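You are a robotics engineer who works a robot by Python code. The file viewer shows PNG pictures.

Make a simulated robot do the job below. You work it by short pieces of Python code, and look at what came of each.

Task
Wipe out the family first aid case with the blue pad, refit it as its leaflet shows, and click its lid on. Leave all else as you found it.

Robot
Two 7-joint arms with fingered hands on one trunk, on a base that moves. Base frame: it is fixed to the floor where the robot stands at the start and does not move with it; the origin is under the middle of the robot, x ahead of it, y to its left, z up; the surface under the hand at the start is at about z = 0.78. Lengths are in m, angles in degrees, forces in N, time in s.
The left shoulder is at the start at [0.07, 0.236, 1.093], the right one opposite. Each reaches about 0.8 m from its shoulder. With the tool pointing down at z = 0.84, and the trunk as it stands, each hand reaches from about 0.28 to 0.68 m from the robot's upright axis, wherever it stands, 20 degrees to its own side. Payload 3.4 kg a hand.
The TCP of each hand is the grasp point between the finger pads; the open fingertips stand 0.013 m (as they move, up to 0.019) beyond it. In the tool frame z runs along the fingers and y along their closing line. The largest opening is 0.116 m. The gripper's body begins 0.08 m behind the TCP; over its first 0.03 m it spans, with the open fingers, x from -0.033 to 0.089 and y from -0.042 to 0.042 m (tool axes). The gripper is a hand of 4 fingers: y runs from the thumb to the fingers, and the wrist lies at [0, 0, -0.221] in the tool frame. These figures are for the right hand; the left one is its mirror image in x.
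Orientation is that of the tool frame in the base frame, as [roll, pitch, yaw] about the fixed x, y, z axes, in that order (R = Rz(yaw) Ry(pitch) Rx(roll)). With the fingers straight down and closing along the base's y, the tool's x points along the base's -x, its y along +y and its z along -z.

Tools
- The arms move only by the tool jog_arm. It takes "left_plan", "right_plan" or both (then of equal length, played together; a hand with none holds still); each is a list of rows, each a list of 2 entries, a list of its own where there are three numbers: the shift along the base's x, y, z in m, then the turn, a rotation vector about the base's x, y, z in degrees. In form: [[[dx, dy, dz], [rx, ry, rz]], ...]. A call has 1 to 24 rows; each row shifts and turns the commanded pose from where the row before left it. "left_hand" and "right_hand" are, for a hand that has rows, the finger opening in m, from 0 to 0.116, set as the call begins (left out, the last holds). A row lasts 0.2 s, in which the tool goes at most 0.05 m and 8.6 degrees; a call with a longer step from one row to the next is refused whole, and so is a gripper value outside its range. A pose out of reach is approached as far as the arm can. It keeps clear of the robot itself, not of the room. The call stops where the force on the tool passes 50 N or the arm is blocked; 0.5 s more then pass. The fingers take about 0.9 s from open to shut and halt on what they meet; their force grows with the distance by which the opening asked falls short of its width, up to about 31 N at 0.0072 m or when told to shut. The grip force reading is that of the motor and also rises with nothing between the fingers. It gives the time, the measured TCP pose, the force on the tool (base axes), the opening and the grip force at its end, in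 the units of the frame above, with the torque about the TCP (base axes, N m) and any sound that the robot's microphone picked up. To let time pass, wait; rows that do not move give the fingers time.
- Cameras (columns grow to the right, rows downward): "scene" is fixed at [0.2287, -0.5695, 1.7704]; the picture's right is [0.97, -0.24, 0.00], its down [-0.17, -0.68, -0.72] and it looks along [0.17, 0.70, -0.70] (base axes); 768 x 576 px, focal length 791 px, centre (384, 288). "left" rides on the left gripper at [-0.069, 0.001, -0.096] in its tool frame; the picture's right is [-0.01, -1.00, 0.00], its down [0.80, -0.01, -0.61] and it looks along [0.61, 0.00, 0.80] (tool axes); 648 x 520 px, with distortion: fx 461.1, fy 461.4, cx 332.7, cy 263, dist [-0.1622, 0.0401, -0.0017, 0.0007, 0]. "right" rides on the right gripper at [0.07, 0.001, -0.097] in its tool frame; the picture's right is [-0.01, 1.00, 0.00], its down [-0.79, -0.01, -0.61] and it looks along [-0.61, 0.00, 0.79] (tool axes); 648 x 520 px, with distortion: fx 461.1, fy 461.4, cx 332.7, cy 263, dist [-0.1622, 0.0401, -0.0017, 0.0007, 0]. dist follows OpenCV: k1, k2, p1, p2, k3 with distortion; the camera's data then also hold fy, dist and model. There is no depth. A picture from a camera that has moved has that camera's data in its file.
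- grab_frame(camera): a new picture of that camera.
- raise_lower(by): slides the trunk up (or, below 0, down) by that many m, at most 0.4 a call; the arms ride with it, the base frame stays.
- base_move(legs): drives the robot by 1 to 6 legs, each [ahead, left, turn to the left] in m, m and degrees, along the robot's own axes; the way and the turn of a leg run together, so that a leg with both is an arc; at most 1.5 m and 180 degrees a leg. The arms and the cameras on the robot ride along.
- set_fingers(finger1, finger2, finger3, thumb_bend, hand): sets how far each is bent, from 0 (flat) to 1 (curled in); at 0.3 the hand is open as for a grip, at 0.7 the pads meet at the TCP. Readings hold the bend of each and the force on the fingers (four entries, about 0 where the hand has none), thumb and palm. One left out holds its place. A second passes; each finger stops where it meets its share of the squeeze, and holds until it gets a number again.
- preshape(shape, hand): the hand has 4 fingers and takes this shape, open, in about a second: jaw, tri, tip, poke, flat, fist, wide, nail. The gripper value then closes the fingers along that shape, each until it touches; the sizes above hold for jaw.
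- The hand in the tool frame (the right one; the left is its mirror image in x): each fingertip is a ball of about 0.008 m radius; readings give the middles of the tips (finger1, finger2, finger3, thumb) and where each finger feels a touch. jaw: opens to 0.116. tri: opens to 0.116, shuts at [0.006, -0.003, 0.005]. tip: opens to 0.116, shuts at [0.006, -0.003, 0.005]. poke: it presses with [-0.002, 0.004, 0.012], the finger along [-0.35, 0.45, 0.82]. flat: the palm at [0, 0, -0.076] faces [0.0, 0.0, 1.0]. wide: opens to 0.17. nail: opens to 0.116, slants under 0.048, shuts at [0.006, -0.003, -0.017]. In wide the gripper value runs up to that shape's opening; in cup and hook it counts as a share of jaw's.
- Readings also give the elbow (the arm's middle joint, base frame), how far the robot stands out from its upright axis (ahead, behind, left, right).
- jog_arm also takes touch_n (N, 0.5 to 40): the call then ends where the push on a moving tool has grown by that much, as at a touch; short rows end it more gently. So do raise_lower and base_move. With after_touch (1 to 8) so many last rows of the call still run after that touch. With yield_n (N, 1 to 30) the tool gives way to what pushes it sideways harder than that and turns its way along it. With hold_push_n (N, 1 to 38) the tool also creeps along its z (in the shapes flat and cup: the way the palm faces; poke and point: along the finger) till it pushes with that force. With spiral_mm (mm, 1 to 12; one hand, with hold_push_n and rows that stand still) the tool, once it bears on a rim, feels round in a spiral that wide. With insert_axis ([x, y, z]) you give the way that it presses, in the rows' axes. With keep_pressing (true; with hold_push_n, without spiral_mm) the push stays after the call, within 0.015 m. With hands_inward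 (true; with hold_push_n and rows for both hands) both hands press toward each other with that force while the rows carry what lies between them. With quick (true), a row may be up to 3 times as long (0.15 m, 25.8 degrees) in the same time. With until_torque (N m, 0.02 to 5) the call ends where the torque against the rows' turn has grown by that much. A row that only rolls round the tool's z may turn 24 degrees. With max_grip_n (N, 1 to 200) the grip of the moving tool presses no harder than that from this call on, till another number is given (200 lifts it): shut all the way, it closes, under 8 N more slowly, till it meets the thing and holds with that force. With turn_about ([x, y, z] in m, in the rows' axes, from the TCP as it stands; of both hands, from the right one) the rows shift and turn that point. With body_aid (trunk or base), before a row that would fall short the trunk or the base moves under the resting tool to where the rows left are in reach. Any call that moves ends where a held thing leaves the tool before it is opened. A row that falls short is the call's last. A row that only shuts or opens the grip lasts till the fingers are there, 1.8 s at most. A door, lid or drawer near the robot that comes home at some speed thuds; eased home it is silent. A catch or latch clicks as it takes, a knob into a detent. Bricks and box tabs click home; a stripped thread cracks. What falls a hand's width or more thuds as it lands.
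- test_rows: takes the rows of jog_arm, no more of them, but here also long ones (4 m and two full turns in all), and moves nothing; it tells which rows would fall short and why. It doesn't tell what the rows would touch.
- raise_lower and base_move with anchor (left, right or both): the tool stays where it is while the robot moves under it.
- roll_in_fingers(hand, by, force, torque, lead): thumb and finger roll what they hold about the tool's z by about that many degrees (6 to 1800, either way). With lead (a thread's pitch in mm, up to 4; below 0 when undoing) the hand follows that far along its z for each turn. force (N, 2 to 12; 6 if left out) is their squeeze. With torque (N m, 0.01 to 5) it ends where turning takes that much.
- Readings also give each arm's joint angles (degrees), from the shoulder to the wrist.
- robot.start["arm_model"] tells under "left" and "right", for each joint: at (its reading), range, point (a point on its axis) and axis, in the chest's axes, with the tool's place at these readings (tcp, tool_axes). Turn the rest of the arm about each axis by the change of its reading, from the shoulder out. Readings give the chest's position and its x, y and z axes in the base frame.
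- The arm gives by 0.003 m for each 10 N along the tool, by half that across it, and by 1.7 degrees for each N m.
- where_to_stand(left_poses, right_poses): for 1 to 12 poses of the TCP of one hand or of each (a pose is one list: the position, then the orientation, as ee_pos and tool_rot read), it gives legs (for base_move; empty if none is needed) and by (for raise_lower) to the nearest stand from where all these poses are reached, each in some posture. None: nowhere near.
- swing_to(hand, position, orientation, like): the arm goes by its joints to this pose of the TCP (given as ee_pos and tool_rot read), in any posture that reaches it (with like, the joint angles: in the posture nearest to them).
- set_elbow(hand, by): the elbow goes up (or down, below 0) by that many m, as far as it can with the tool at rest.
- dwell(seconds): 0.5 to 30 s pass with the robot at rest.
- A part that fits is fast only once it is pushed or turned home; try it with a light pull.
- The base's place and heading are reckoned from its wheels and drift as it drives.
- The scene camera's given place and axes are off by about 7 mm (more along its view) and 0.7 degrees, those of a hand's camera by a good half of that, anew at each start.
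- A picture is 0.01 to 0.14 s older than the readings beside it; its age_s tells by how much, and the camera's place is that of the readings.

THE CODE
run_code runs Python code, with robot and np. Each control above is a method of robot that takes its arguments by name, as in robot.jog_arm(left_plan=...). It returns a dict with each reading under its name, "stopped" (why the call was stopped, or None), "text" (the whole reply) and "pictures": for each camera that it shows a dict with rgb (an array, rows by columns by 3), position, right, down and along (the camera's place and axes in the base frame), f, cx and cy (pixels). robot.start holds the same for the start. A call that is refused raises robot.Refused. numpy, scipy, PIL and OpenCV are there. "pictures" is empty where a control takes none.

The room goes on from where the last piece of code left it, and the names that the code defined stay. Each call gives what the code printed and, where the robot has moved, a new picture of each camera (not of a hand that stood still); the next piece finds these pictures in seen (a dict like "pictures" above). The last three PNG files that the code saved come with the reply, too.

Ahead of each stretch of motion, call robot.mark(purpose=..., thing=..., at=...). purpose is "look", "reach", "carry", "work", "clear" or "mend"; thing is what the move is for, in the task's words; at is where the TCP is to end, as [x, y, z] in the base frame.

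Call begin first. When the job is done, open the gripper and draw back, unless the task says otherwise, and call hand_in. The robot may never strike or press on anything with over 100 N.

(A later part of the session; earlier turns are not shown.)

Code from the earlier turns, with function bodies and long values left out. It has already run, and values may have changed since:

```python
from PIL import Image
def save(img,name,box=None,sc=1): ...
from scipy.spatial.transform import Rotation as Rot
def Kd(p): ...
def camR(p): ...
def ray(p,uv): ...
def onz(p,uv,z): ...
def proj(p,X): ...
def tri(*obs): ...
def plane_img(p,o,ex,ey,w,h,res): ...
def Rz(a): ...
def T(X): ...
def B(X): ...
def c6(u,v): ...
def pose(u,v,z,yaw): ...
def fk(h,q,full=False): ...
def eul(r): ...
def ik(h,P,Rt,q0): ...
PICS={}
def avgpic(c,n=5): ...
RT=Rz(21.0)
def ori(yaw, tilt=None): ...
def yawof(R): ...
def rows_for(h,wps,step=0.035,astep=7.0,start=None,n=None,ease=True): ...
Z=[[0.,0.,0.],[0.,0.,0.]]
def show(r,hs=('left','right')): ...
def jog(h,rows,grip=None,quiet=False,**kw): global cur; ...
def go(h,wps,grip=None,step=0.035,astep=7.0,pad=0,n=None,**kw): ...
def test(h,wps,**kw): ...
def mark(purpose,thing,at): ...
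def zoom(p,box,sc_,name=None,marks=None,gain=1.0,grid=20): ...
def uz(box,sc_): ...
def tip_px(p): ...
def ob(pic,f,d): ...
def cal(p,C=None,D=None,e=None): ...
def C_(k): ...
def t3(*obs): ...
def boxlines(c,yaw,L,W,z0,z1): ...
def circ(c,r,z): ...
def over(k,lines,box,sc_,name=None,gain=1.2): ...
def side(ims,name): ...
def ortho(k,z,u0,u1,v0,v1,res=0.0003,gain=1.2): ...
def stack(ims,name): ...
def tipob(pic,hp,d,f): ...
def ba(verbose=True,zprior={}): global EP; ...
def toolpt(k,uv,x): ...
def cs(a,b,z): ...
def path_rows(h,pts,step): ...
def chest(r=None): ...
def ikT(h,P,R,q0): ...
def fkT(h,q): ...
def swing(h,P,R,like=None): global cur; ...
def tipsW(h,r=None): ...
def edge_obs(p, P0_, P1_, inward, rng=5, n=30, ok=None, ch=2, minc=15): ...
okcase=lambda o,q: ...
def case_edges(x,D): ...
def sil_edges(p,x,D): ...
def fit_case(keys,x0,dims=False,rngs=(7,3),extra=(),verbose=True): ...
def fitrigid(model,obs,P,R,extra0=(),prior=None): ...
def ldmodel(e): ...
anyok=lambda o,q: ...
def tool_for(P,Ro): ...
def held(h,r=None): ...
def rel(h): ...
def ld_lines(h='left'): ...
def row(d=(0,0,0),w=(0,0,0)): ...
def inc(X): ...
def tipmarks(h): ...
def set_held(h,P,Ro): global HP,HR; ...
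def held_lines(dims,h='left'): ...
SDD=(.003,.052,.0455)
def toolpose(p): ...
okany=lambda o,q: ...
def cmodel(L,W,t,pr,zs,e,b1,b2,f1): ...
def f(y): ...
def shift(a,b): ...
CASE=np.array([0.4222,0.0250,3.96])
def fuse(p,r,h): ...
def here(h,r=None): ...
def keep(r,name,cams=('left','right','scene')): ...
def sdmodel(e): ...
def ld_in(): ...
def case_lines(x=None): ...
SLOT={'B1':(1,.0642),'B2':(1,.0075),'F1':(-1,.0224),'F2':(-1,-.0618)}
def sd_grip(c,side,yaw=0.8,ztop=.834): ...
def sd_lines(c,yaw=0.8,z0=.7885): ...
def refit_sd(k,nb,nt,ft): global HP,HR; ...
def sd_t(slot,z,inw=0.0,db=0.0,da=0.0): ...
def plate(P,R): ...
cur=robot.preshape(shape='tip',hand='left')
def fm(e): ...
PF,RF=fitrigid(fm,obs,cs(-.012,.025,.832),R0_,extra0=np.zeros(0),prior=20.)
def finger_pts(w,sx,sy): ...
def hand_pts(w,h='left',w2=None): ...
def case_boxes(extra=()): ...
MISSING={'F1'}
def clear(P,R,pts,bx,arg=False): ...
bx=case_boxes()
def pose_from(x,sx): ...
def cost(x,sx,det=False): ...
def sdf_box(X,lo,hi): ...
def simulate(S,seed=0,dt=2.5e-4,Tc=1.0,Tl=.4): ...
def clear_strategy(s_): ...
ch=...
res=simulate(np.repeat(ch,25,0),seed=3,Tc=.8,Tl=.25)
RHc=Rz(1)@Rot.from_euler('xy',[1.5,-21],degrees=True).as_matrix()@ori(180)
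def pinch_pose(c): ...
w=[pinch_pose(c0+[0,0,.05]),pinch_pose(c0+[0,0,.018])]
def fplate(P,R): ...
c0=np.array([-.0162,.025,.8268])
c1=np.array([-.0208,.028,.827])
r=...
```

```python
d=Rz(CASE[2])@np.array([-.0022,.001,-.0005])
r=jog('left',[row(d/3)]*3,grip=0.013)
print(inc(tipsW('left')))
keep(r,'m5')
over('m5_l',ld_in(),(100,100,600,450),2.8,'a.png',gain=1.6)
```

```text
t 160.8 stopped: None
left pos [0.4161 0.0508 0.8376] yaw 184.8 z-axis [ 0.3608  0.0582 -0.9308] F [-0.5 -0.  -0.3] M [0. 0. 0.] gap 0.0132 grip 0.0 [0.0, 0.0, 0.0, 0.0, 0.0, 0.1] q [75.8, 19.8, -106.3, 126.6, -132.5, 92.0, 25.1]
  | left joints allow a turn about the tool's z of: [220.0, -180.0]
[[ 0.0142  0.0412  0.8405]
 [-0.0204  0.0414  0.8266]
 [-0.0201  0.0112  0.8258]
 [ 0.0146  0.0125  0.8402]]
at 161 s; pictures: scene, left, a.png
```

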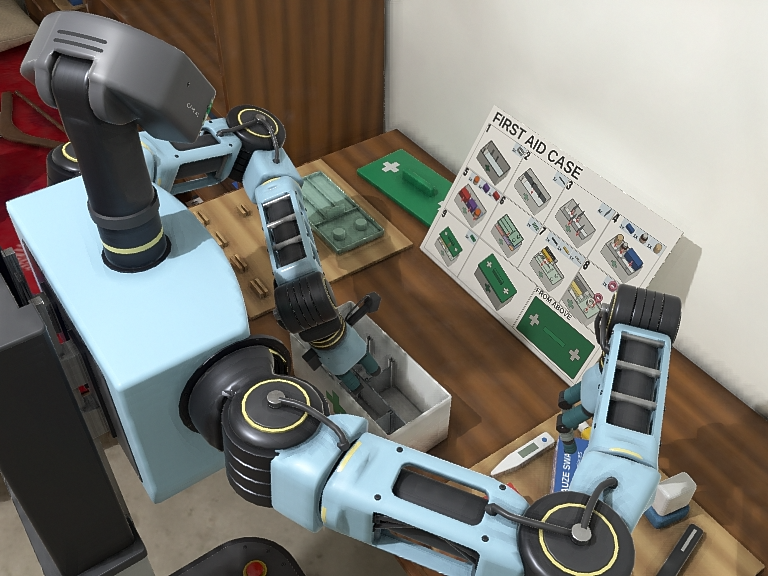

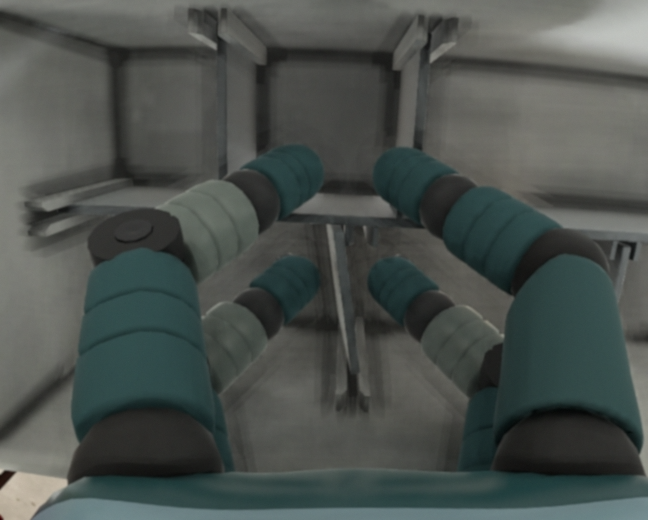

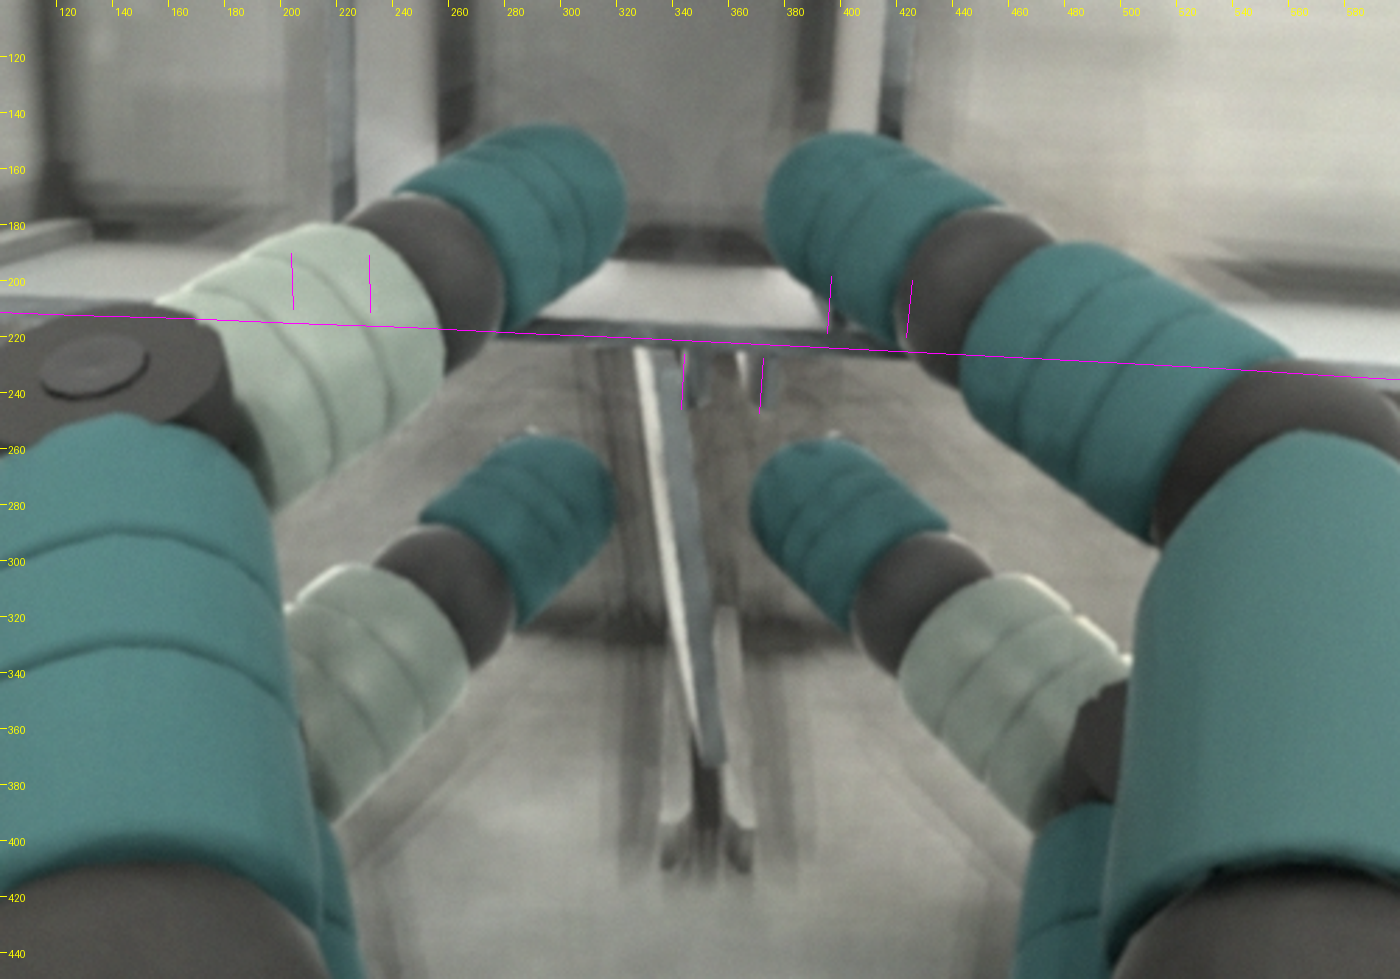

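```python
d=Rz(CASE[2])@np.array([-.0003,.0025,0])
r=jog('left',[row(d),Z],grip=0.0,max_grip_n=15)
print(inc(tipsW('left')),r['left_fingertips'])
keep(r,'m6')
over('m6_l',ld_in(),(250,130,450,450),3,'a.png',gain=1.6)
```

```text
t 161.8 stopped: None
left pos [0.416  0.0536 0.8394] yaw 184.8 z-axis [ 0.3592  0.059  -0.9314] F [ 0.3  0.1 -0.4] M [-0.01 -0.01 -0.04] gap 0.0 grip 13.9 [0.0, 1.9, 1.9, 0.0, 0.0, 0.1] q [75.9, 20.4, -106.4, 127.1, -132.5, 92.0, 25.0]
  | left joints allow a turn about the tool's z of: [220.0, -180.0]
[[ 0.0152  0.0349  0.8415]
 [-0.0202  0.0363  0.8279]
 [-0.0193  0.021   0.828 ]
 [ 0.0152  0.0222  0.8419]] [[-0.019, 0.0056, 0.0055], [0.0189, 0.0075, 0.0054], [0.0183, -0.0078, 0.0051], [-0.0189, -0.0071, 0.0047]]
at 162 s; pictures: scene, left, a.png
```

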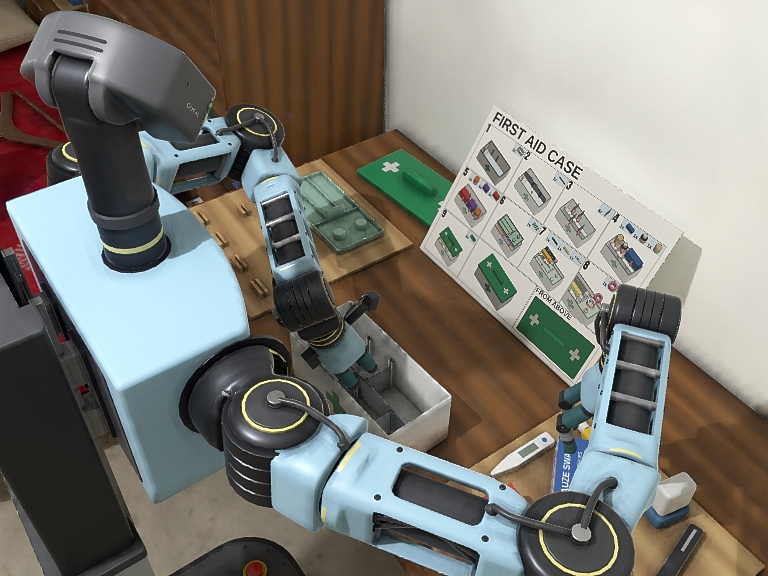

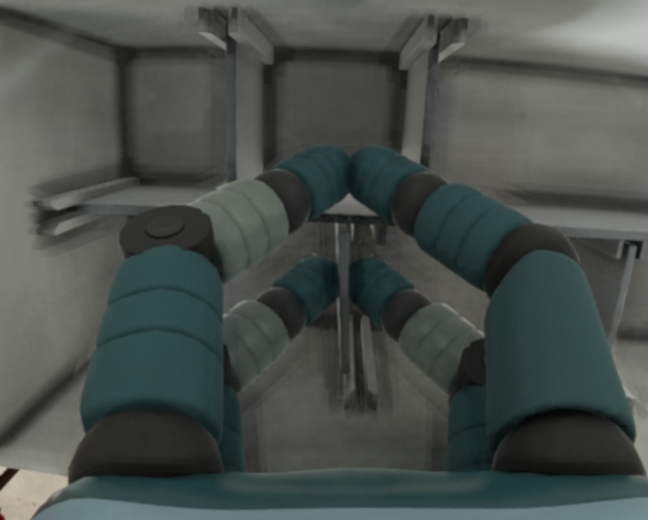

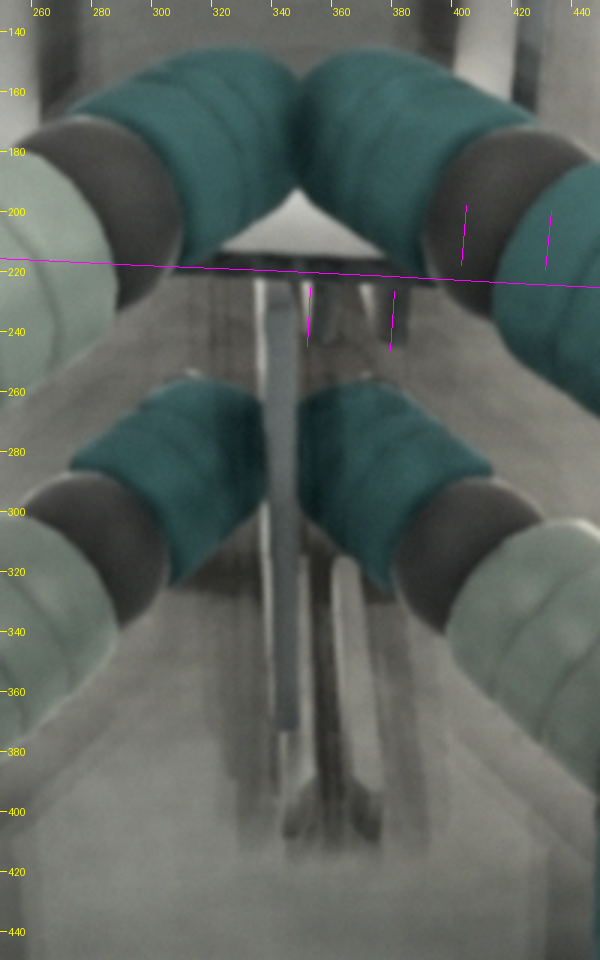

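```python
print(list(PICS.keys())[-20:])
print(SDD,SLOT,MISSING,CASE)
for c in ('scene','left','right'):
    p=robot.grab_frame(camera=c)['pictures'][c]
    Image.fromarray(p['rgb']).save(f'now_{c}.png')
```

```text
['d20_r', 'd20_s', 'm1_l', 'm1_r', 'm1_s', 'm2_l', 'm2_r', 'm2_s', 'm3_l', 'm3_r', 'm3_s', 'm4_l', 'm4_r', 'm4_s', 'm5_l', 'm5_r', 'm5_s', 'm6_l', 'm6_r', 'm6_s']
(0.003, 0.052, 0.0455) {'B1': (1, 0.0642), 'B2': (1, 0.0075), 'F1': (-1, 0.0224), 'F2': (-1, -0.0618)} {'F1'} [0.4222 0.025  3.96  ]
at 162 s; pictures: now_scene.png, now_left.png, now_right.png
```

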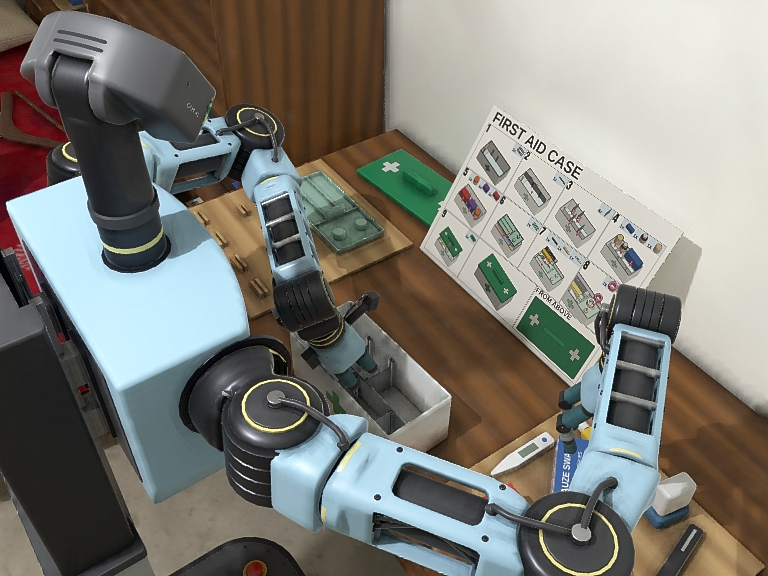

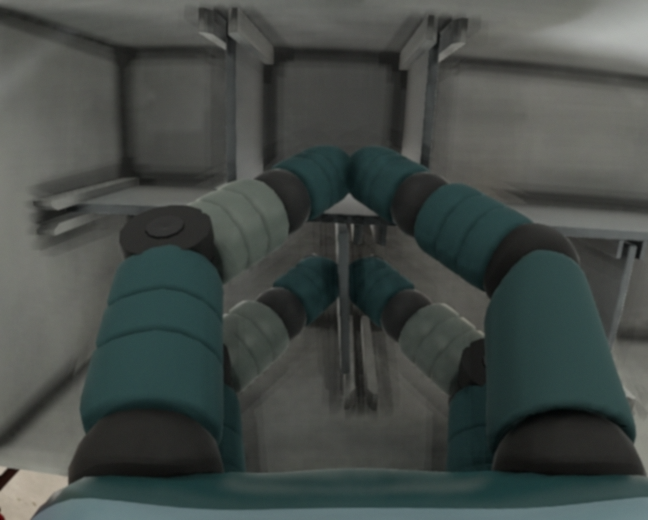

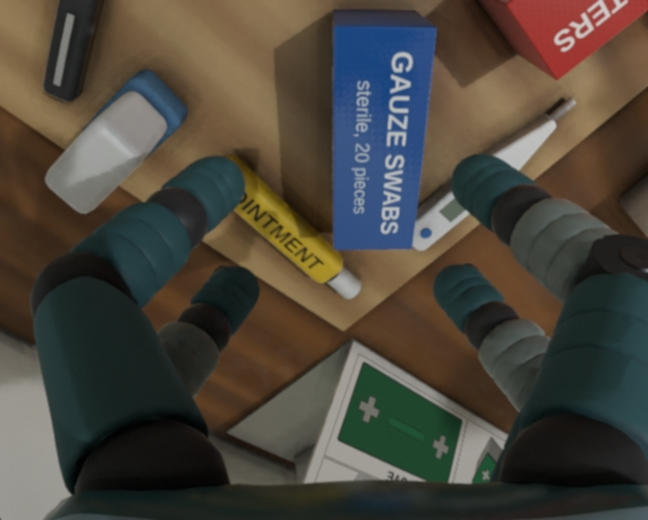

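```python
p,R=here('left')
mark('mend','short divider',p+[0,0,.115])
r=jog('left',[Z]*2,max_grip_n=200)
print(r['left_fingertips'],r['left_touch'])
keep(r,'m7')
if min(r['left_finger forces'][1:3])>1.5:
    r=go('left',[(p+[0.0,0.001,.02],R)],step=0.01,touch_n=4)
    print(r['left_fingertips'],r['left_touch'])
    keep(r,'m8')
```

```text
t 162.6 stopped: None
left pos [0.416  0.0536 0.8393] yaw 184.8 z-axis [ 0.3601  0.0591 -0.931 ] F [ 0.1 -0.5  0.4] M [-0.04 -0.    0.01] gap 0.0014 grip 30.8 [0.1, 27.5, 27.5, 0.0, 0.0, 0.0] q [75.9, 20.4, -106.4, 127.1, -132.6, 92.0, 25.0]
  | left joints allow a turn about the tool's z of: [220.0, -180.0]
[[-0.0193, 0.0042, 0.0033], [0.0193, 0.0059, 0.0037], [0.02, -0.0055, 0.0032], [-0.0198, -0.0046, 0.0019]] [None, [0.0179, 0.0016, 0.0043], [0.0187, -0.0009, 0.004], None]
t 163.8 stopped: None
left pos [0.4162 0.0551 0.8577] yaw 184.8 z-axis [ 0.3596  0.0582 -0.9313] F [0.3 0.4 0.1] M [0.01 0.05 0.  ] gap 0.0016 grip 30.7 [0.0, 27.7, 27.7, 0.0, 0.1, 0.0] q [77.6, 21.0, -104.0, 129.1, -129.7, 93.7, 24.7]
  | left joints allow a turn about the tool's z of: [220.0, -180.0]
[[-0.0193, 0.0042, 0.0033], [0.0193, 0.0059, 0.0037], [0.02, -0.0055, 0.0032], [-0.0198, -0.0046, 0.0019]] [None, [0.0182, 0.0017, 0.0039], [0.0197, -0.0009, 0.0036], None]
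at 164 s; pictures: scene, left
```

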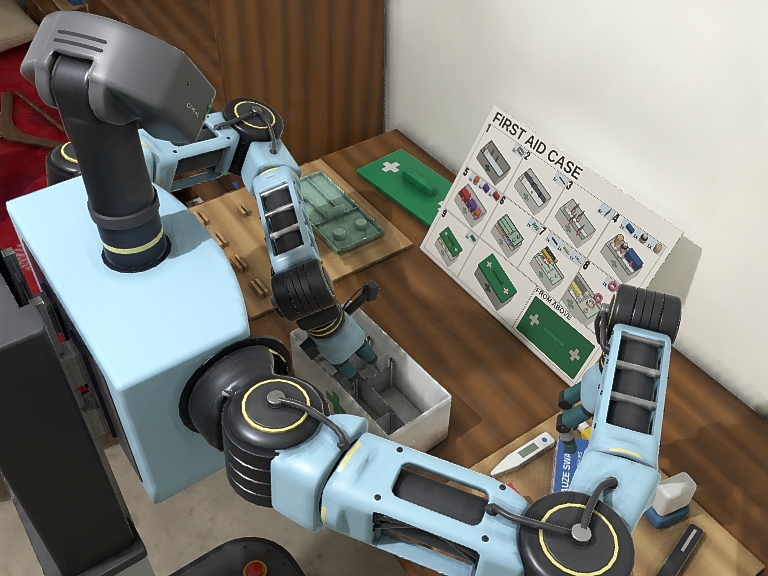

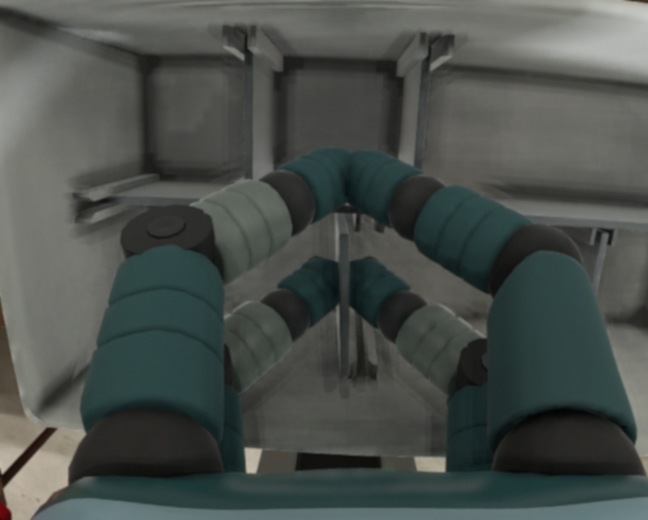

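```python
q=PICS['m7_l']; pg,Rg=T(q['ee']),RT.T@eul(q['rot'])
Q=Rz(CASE[2]); 
P0=cs(-0.048,0.0285,0.7855+.02625); R0=Q@np.array([[0,1,0],[0,0,-1],[-1,0,0]]).T
print(np.linalg.det(R0))
HP=Rg.T@(P0-pg); HR=Rg.T@R0
print(HP,HR.round(3))
LHP,LHR=HP.copy(),HR.copy()
# standard right grip in the plate frame
def rgrip(P,Rp,tilt=10,off=.0025,dep=.0085):
    # tool x toward plate +y (camera side), tool z = -plate z, tilted so the camera-side pair is higher/lower
    R0=np.array([[0,1,0],[1,0,0],[0,0,-1.]]).T
    R=Rot.from_rotvec(np.radians([tilt,0,0])).as_matrix()@R0
    ball=np.array([0,off,-dep])
    return P+Rp@(ball-R@np.array([0,0,.004])),Rp@R
print(sd_grip([0,0],1,yaw=0,ztop=0), rgrip(np.zeros(3),np.eye(3),10))
cp,cR=chest()
print(cp)
over('m8_l',plate(*held('left')),(200,100,500,450),3,'a.png',gain=1.6)
```

```text
1.0
[ 0.0508 -0.0001  0.0098] [[-0.013  0.364  0.931]
 [ 0.999 -0.027  0.025]
 [ 0.034  0.931 -0.363]]
(array([ 0.0012, -0.0032, -0.0046]), array([[-0.    , -1.    , -0.    ],
       [-0.9848,  0.    ,  0.1736],
       [-0.1736,  0.    , -0.9848]])) (array([ 0.    ,  0.0018, -0.0046]), array([[ 0.    ,  1.    ,  0.    ],
       [ 0.9848,  0.    ,  0.1736],
       [ 0.1736,  0.    , -0.9848]]))
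[0.0909 0.018  1.1728]
at 164 s; pictures: a.png
```

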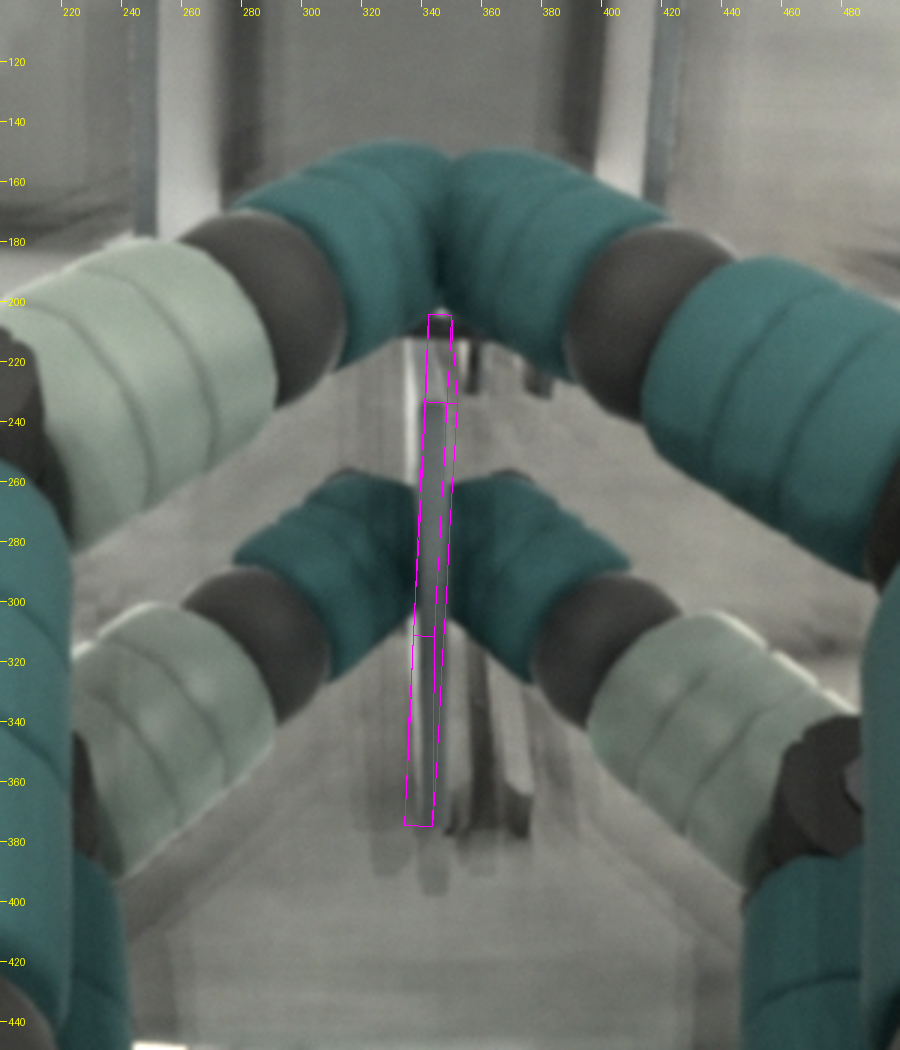

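```python
xh=np.array([0,1.,0]); zh=HR[:,2]-xh*(HR[:,2]@xh); zh/=np.linalg.norm(zh); HR=np.array([xh,np.cross(zh,xh),zh]).T; HP[1]=0.0003
LHP,LHR=HP.copy(),HR.copy()
RL=ori(270,(-35,0,0)); print(RL.round(3))
PL=np.array([0.56,0.06,0.90])
Pp,Rp=PL+RL@LHP,RL@LHR
PR,RR=rgrip(Pp,Rp,-10)
print(Pp,Rp.round(3),PR,RR.round(3),yawof(RR))
def hh(PL,RL,wl,PR,RR,wr):
    a=hand_pts(wl,'left'); b=hand_pts(wr,'right')
    A=PL+a[:,:3]@RL.T; Bq=PR+b[:,:3]@RR.T
    D=np.linalg.norm(A[:,None]-Bq[None],axis=2)-a[:,3][:,None]-b[:,3][None]
    i=np.unravel_index(D.argmin(),D.shape); return D.min().round(4),a[i[0]].round(3),b[i[1]].round(3)
for w in (0.0,0.02,0.03): print(w,hh(PL,RL,0,PR,RR,w))
print(hh(PL,RL,0.02,PR,RR,0))
p,R=here('left')
wl=[(p+[0,0,.085],R),(p+[0.05,0.005,.105],Rz(25)@R),(PL,RL)]
test('left',wl)
test('right',[(PR-RR[:,2]*.06+[0,-.04,0.03],RR),(PR-RR[:,2]*.05,RR)])
print(ikT('left',PL,RL,cur['left_joint angles']),ikT('right',PR,RR,cur['right_joint angles']))
```

```text
[[-0.    -1.    -0.   ]
 [-0.819  0.    -0.574]
 [ 0.574 -0.    -0.819]]
[0.5597 0.0128 0.9211] [[-1.    -0.    -0.   ]
 [ 0.    -0.832 -0.555]
 [-0.    -0.555  0.832]] [0.5597 0.0127 0.9156] [[-0.    -1.     0.   ]
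 [-0.723  0.     0.691]
 [-0.691 -0.    -0.723]] 270.0
0.0 (np.float64(0.005), array([0.019, 0.003, 0.   , 0.008]), array([-0.019,  0.   ,  0.004,  0.008]))
0.02 (np.float64(0.0061), array([ 0.019, -0.014, -0.012,  0.009]), array([-0.019, -0.02 ,  0.004,  0.008]))
0.03 (np.float64(0.0093), array([ 0.019, -0.019, -0.016,  0.009]), array([-0.019, -0.03 ,  0.004,  0.008]))
(np.float64(0.0136), array([0.019, 0.02 , 0.004, 0.008]), array([-0.019,  0.   ,  0.004,  0.008]))
18 every row is in reach
left fingertips at the last pose, as now bent (base frame): [[0.492, 0.268, 0.887], [0.502, 0.238, 0.908], [0.513, 0.242, 0.908], [0.5, 0.272, 0.888]]
11 every row is in reach
right fingertips at the last pose, as now bent (base frame): [[0.5, 0.158, 0.937], [0.491, 0.184, 0.963], [0.557, 0.21, 0.962], [0.567, 0.184, 0.937]]
(array([ 69.1173,  40.5212, -79.8129,  97.517 , -83.3831,  60.7511,  47.9221]), np.float64(0.00011021830360909854)) (array([ 63.9127,  43.0032, -74.7009, 100.4437, -81.4098,  55.3251,  47.7187]), np.float64(9.813154392851609e-05))
at 164 s; pictures: scene
```

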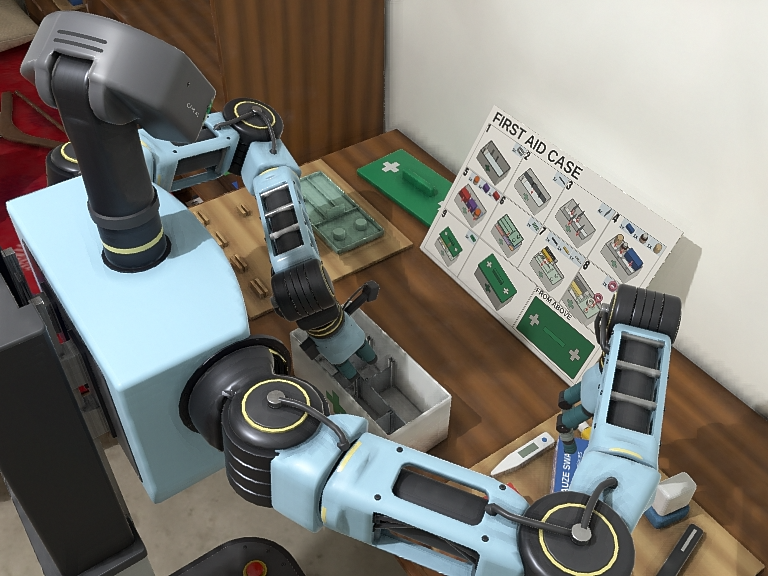

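```python
def go2(wl,wr,gl=None,gr=None,step=0.035,astep=7.0,pad=0,delay_r=0,delay_l=0,**kw):
    global cur
    a=rows_for('left',wl,step,astep); b=rows_for('right',wr,step,astep)
    n=max(len(a)+delay_l,len(b)+delay_r)
    a=[Z]*delay_l+rows_for('left',wl,step,astep,n=n-delay_l)+[Z]*pad; b=[Z]*delay_r+rows_for('right',wr,step,astep,n=n-delay_r)+[Z]*pad
    n=max(len(a),len(b)); a+=[Z]*(n-len(a)); b+=[Z]*(n-len(b))
    for i in range(0,n,24):
        k=dict(left_plan=a[i:i+24],right_plan=b[i:i+24])
        if i==0 and gl is not None: k['left_hand']=gl
        if i==0 and gr is not None: k['right_hand']=gr
        cur=robot.jog_arm(**k,**kw)
        if cur['stopped']: break
    show(cur); return cur
p,R=here('left')
mark('mend','short divider',PL)
wl=[(p+[0,0,.075],R),(p+[0.012,0.002,.098],R),(p+[0.08,0.006,.10],ori(225,(-15,-6,0))),(PL,RL)]
r=go2(wl,[(PR-RR[:,2]*.055,RR)],gr=0.03,delay_r=5)
keep(r,'h1')
print(r['left_touch'])
```

```text
t 168.7 stopped: None
left pos [0.5605 0.0603 0.9001] yaw 270.5 z-axis [ 0.0005 -0.5752 -0.818 ] F [-0.2  0.2 -0.4] M [-0.    0.02  0.  ] gap 0.0016 grip 30.9 [0.0, 28.0, 28.1, 0.1, 0.0, 0.0] q [61.3, 39.0, -70.5, 97.9, -89.4, 65.8, 49.0]
right pos [ 0.5594 -0.0245  0.9564] yaw 269.9 z-axis [ 0.0044  0.6931 -0.7208] F [-0.5 -0.4 -0.3] M [-0.03  0.01 -0.04] gap 0.03 grip 0.1 [0.0, 0.1, 0.0, 0.1, 0.1, 0.0] q [70.3, 51.4, -76.6, 105.0, -73.2, 56.8, 45.1]
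  | left joints allow a turn about the tool's z of: [220.0, -120.0]
  | right joints allow a turn about the tool's z of: [130.0, -220.0]
[None, [0.0192, 0.002, 0.0039], [0.0193, -0.0007, 0.004], None]
at 169 s; pictures: scene, right, left
```

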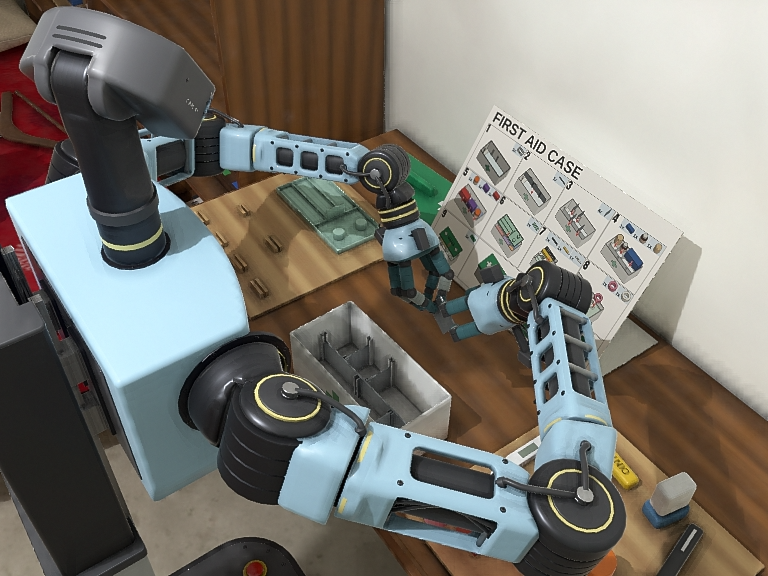

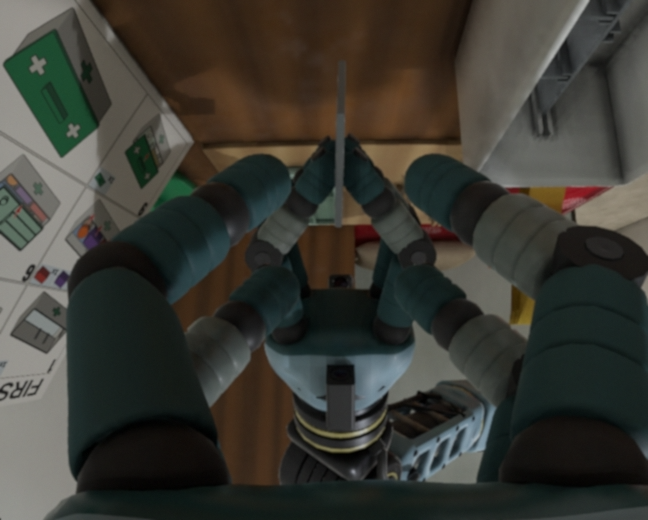

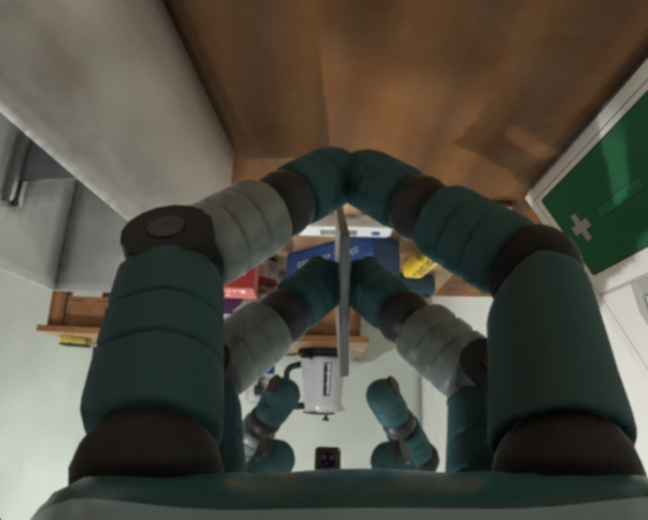

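```python
L_=plate(*held('left'))
a=over('h1_r',L_,(290,40,390,250),5,gain=1.6); b=over('h1_l',L_,(295,180,395,390),5,gain=1.6)
a2=zoom(PICS['h1_r'],(290,40,390,250),5,gain=1.6); b2=zoom(PICS['h1_l'],(295,180,395,390),5,gain=1.6)
side([a2,a,b2,b],'a.png')
side([zoom(avgpic('scene'),(390,260,480,350),8,gain=1.5),over('h1_s',L_,(390,260,480,350),8,gain=1.5)],'b.png')
```

```text
at 169 s; pictures: a.png, b.png
```

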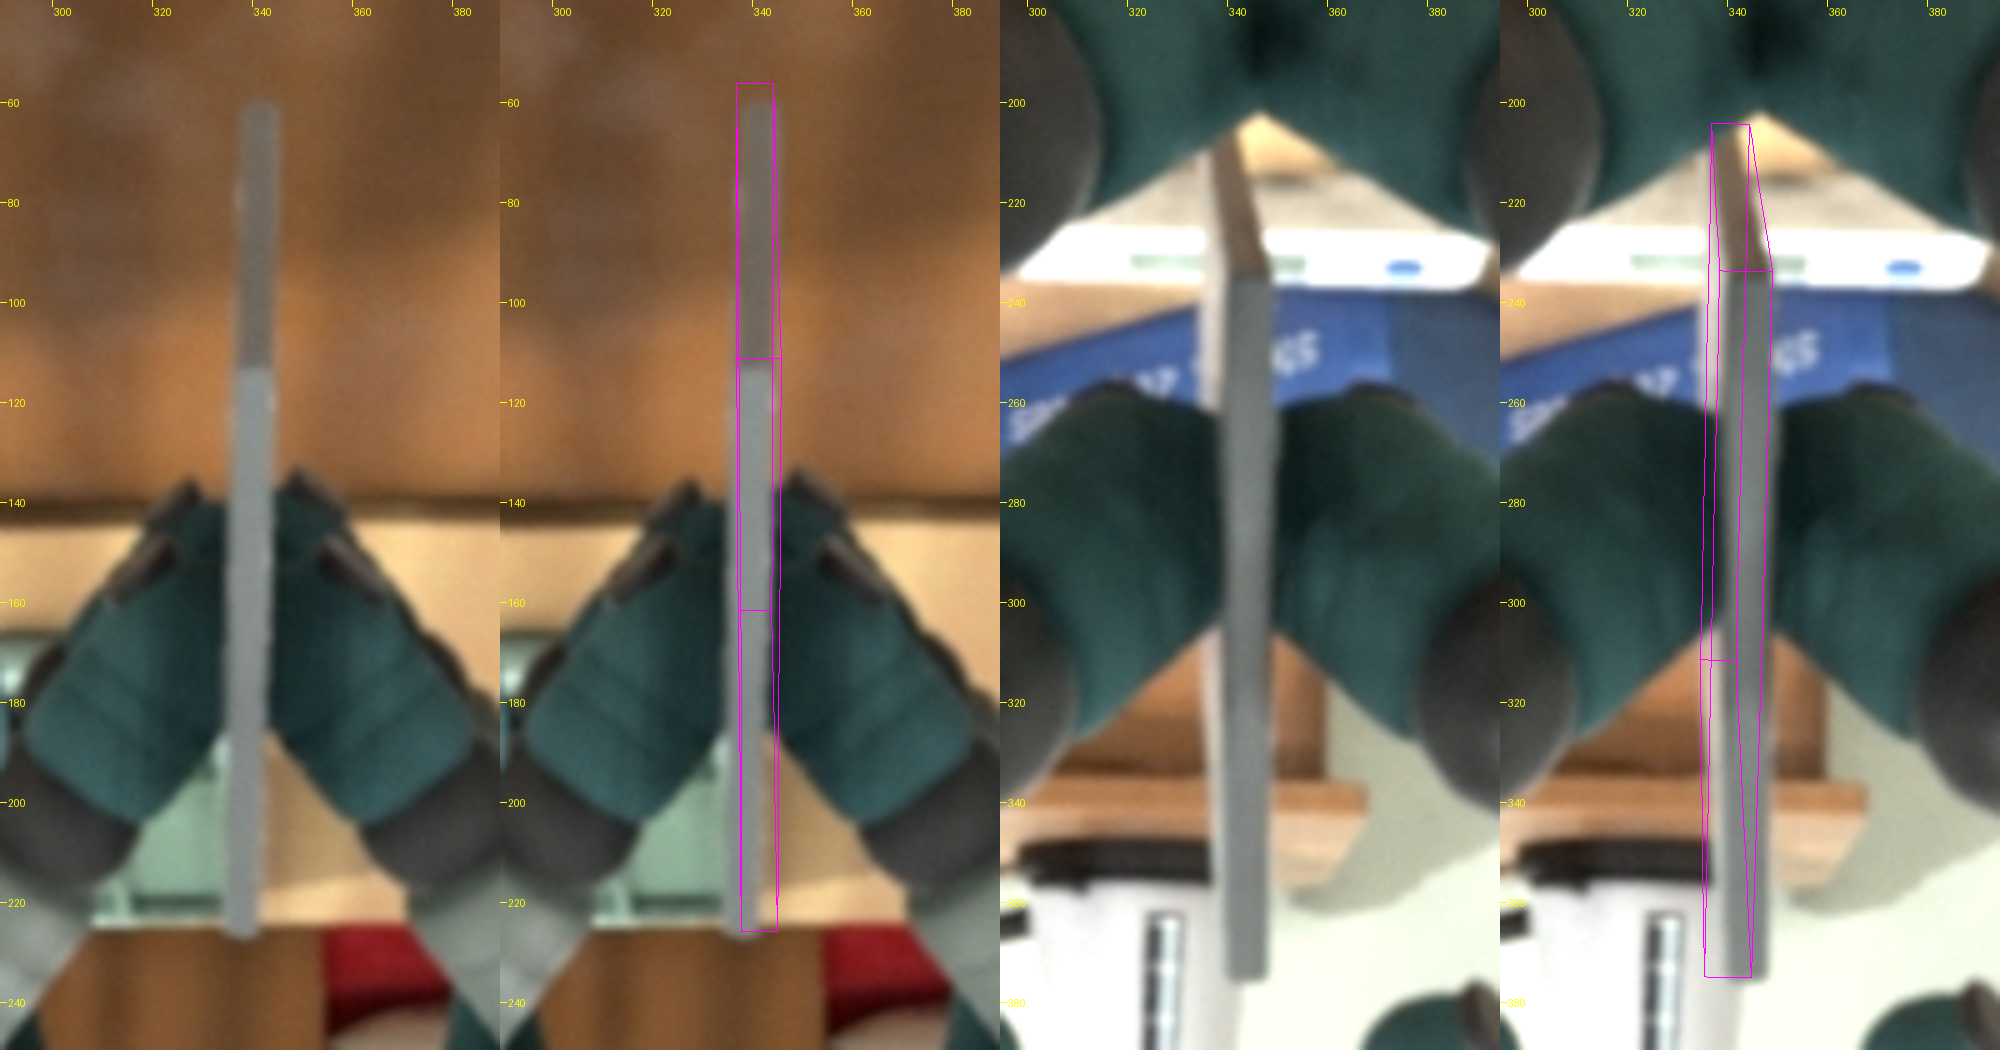

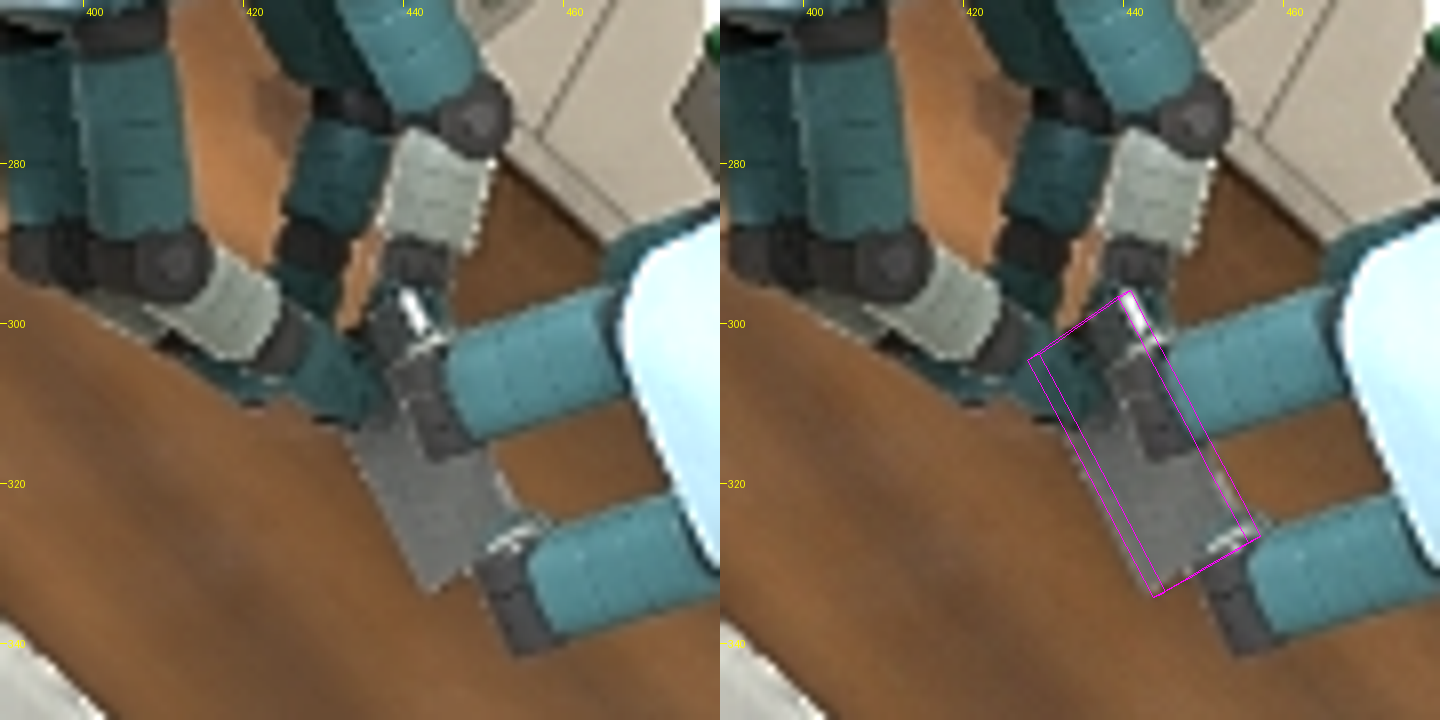

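```python
PM=lambda e:dict(nb=(0,.0263,-.0455),nt=(0,.0263,0),ft=(0,-.0263,0),fb=(0,-.0263,-.0455))
Pp,Rp=fitrigid(PM,[('h1_r','nb',np.array([342.3,59.7])),('h1_r','nt',np.array([340.3,112.8])),('h1_r','ft',np.array([338,226.8])),('h1_l','fb',np.array([343.7,235])),('h1_l','ft',np.array([344.3,375.5])),('h1_l','nb',np.array([338,206]))],*held('left'),extra0=np.zeros(0),prior=np.array([3,3,3,3,3,3.]))
print(Pp,Rp.round(3),held('left'))
set_held('left',Pp,Rp)
PR,RR=rgrip(Pp,Rp,-10)
print(PR,RR.round(3),hh(*here('left'),0,PR,RR,0),hh(*here('left'),0,PR,RR,0.03))
mark('mend','short divider',PR)
r=go('right',[(PR,RR)],step=0.015,touch_n=4)
keep(r,'h2')
print(PR,here('right')[0])
```

```text
res [('nb', [0.6, -2.1]), ('nt', [-0.1, 0.2]), ('ft', [0.3, 0.4]), ('fb', [0.1, -0.1]), ('ft', [0.1, 1.0]), ('nb', [0.4, -0.8])] extra []
[0.5614 0.0135 0.9218] [[-0.999 -0.015  0.036]
 [-0.008 -0.834 -0.551]
 [ 0.038 -0.551  0.834]] (array([0.5605, 0.0131, 0.9213]), array([[-1.    ,  0.0031,  0.0066],
       [-0.0062, -0.8331, -0.553 ],
       [ 0.0038, -0.553 ,  0.8331]]))
[0.5612 0.0133 0.9162] [[-0.02  -0.999 -0.033]
 [-0.726 -0.008  0.688]
 [-0.687  0.038 -0.725]] (np.float64(0.005), array([ 0.019, -0.003,  0.   ,  0.008]), array([-0.019,  0.   ,  0.004,  0.008])) (np.float64(0.009), array([ 0.019,  0.019, -0.016,  0.009]), array([-0.019,  0.03 ,  0.004,  0.008]))
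t 171.4 stopped: None
right pos [0.5616 0.0142 0.9162] yaw 268.6 z-axis [-0.0335  0.6838 -0.7289] F [0.1 0.2 0.2] M [-0.01 -0.03 -0.05] gap 0.03 grip 0.1 [0.0, 0.1, 0.1, 0.1, 0.0, 0.0] q [68.2, 42.8, -79.6, 98.7, -76.5, 54.5, 46.2]
  | right joints allow a turn about the tool's z of: [130.0, -220.0]
[0.5612 0.0133 0.9162] [0.5616 0.0142 0.9162]
at 171 s; pictures: scene, right
```

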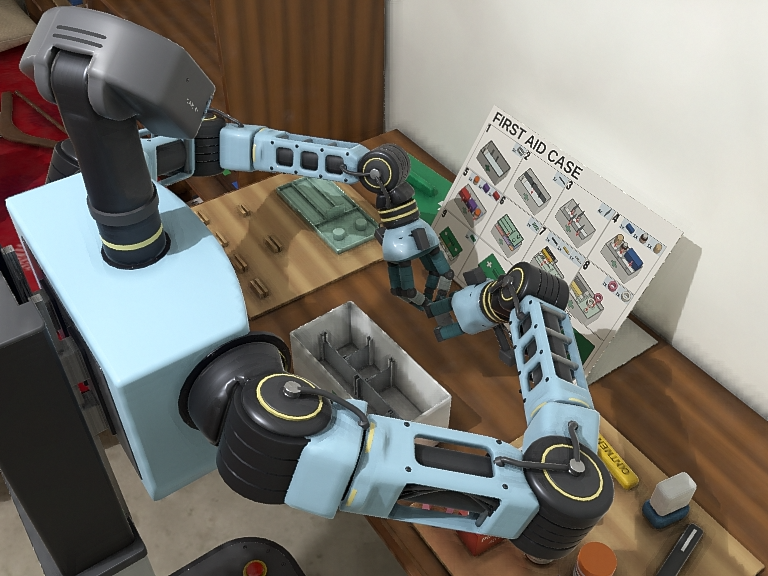

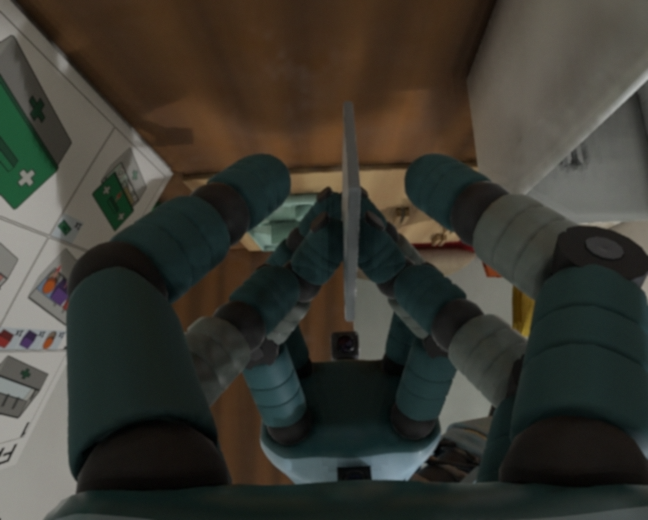

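```python
L_=plate(*held('left'))
side([zoom(PICS['h2_r'],(300,90,400,340),4,gain=1.6),over('h2_r',L_,(300,90,400,340),4,gain=1.6)],'a.png')
r=jog('right',[Z],grip=0.0,max_grip_n=200)
show(r,('left',)); print(r['right_touch'],r['left_touch'],r['right_fingertips'])
keep(r,'h3')
```

```text
t 173.2 stopped: None
right pos [0.5617 0.0146 0.9157] yaw 268.6 z-axis [-0.0312  0.6837 -0.7291] F [1.2 1.4 0. ] M [-0.03 -0.02  0.02] gap 0.0002 grip 31.1 [28.0, 26.3, 25.9, 0.0, 29.3, 0.0] q [68.2, 42.8, -79.7, 98.6, -76.6, 54.4, 46.3]
  | right joints allow a turn about the tool's z of: [130.0, -220.0]
t 173.2 stopped: None
left pos [0.5604 0.0594 0.9006] yaw 270.4 z-axis [-0.0006 -0.575  -0.8182] F [-0.9 -1.   0.9] M [ 0.03  0.04 -0.03] gap 0.0016 grip 30.5 [0.0, 28.2, 27.6, 0.0, 0.0, 0.1] q [61.4, 38.9, -70.5, 98.0, -89.4, 65.9, 49.1]
  | right joints allow a turn about the tool's z of: [130.0, -220.0]
[[0.0191, 0.0036, 0.0028], [-0.0186, 0.003, 0.0034], [-0.0195, 0.0001, 0.0028], [0.0193, 0.0006, 0.0033]] [None, [0.0188, 0.0022, 0.0041], [0.0188, -0.0008, 0.0039], None] [[0.0195, 0.0079, 0.0035], [-0.0194, 0.0073, 0.003], [-0.0189, -0.005, 0.0033], [0.0191, -0.0039, 0.0031]]
at 173 s; pictures: scene, right, a.png
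```

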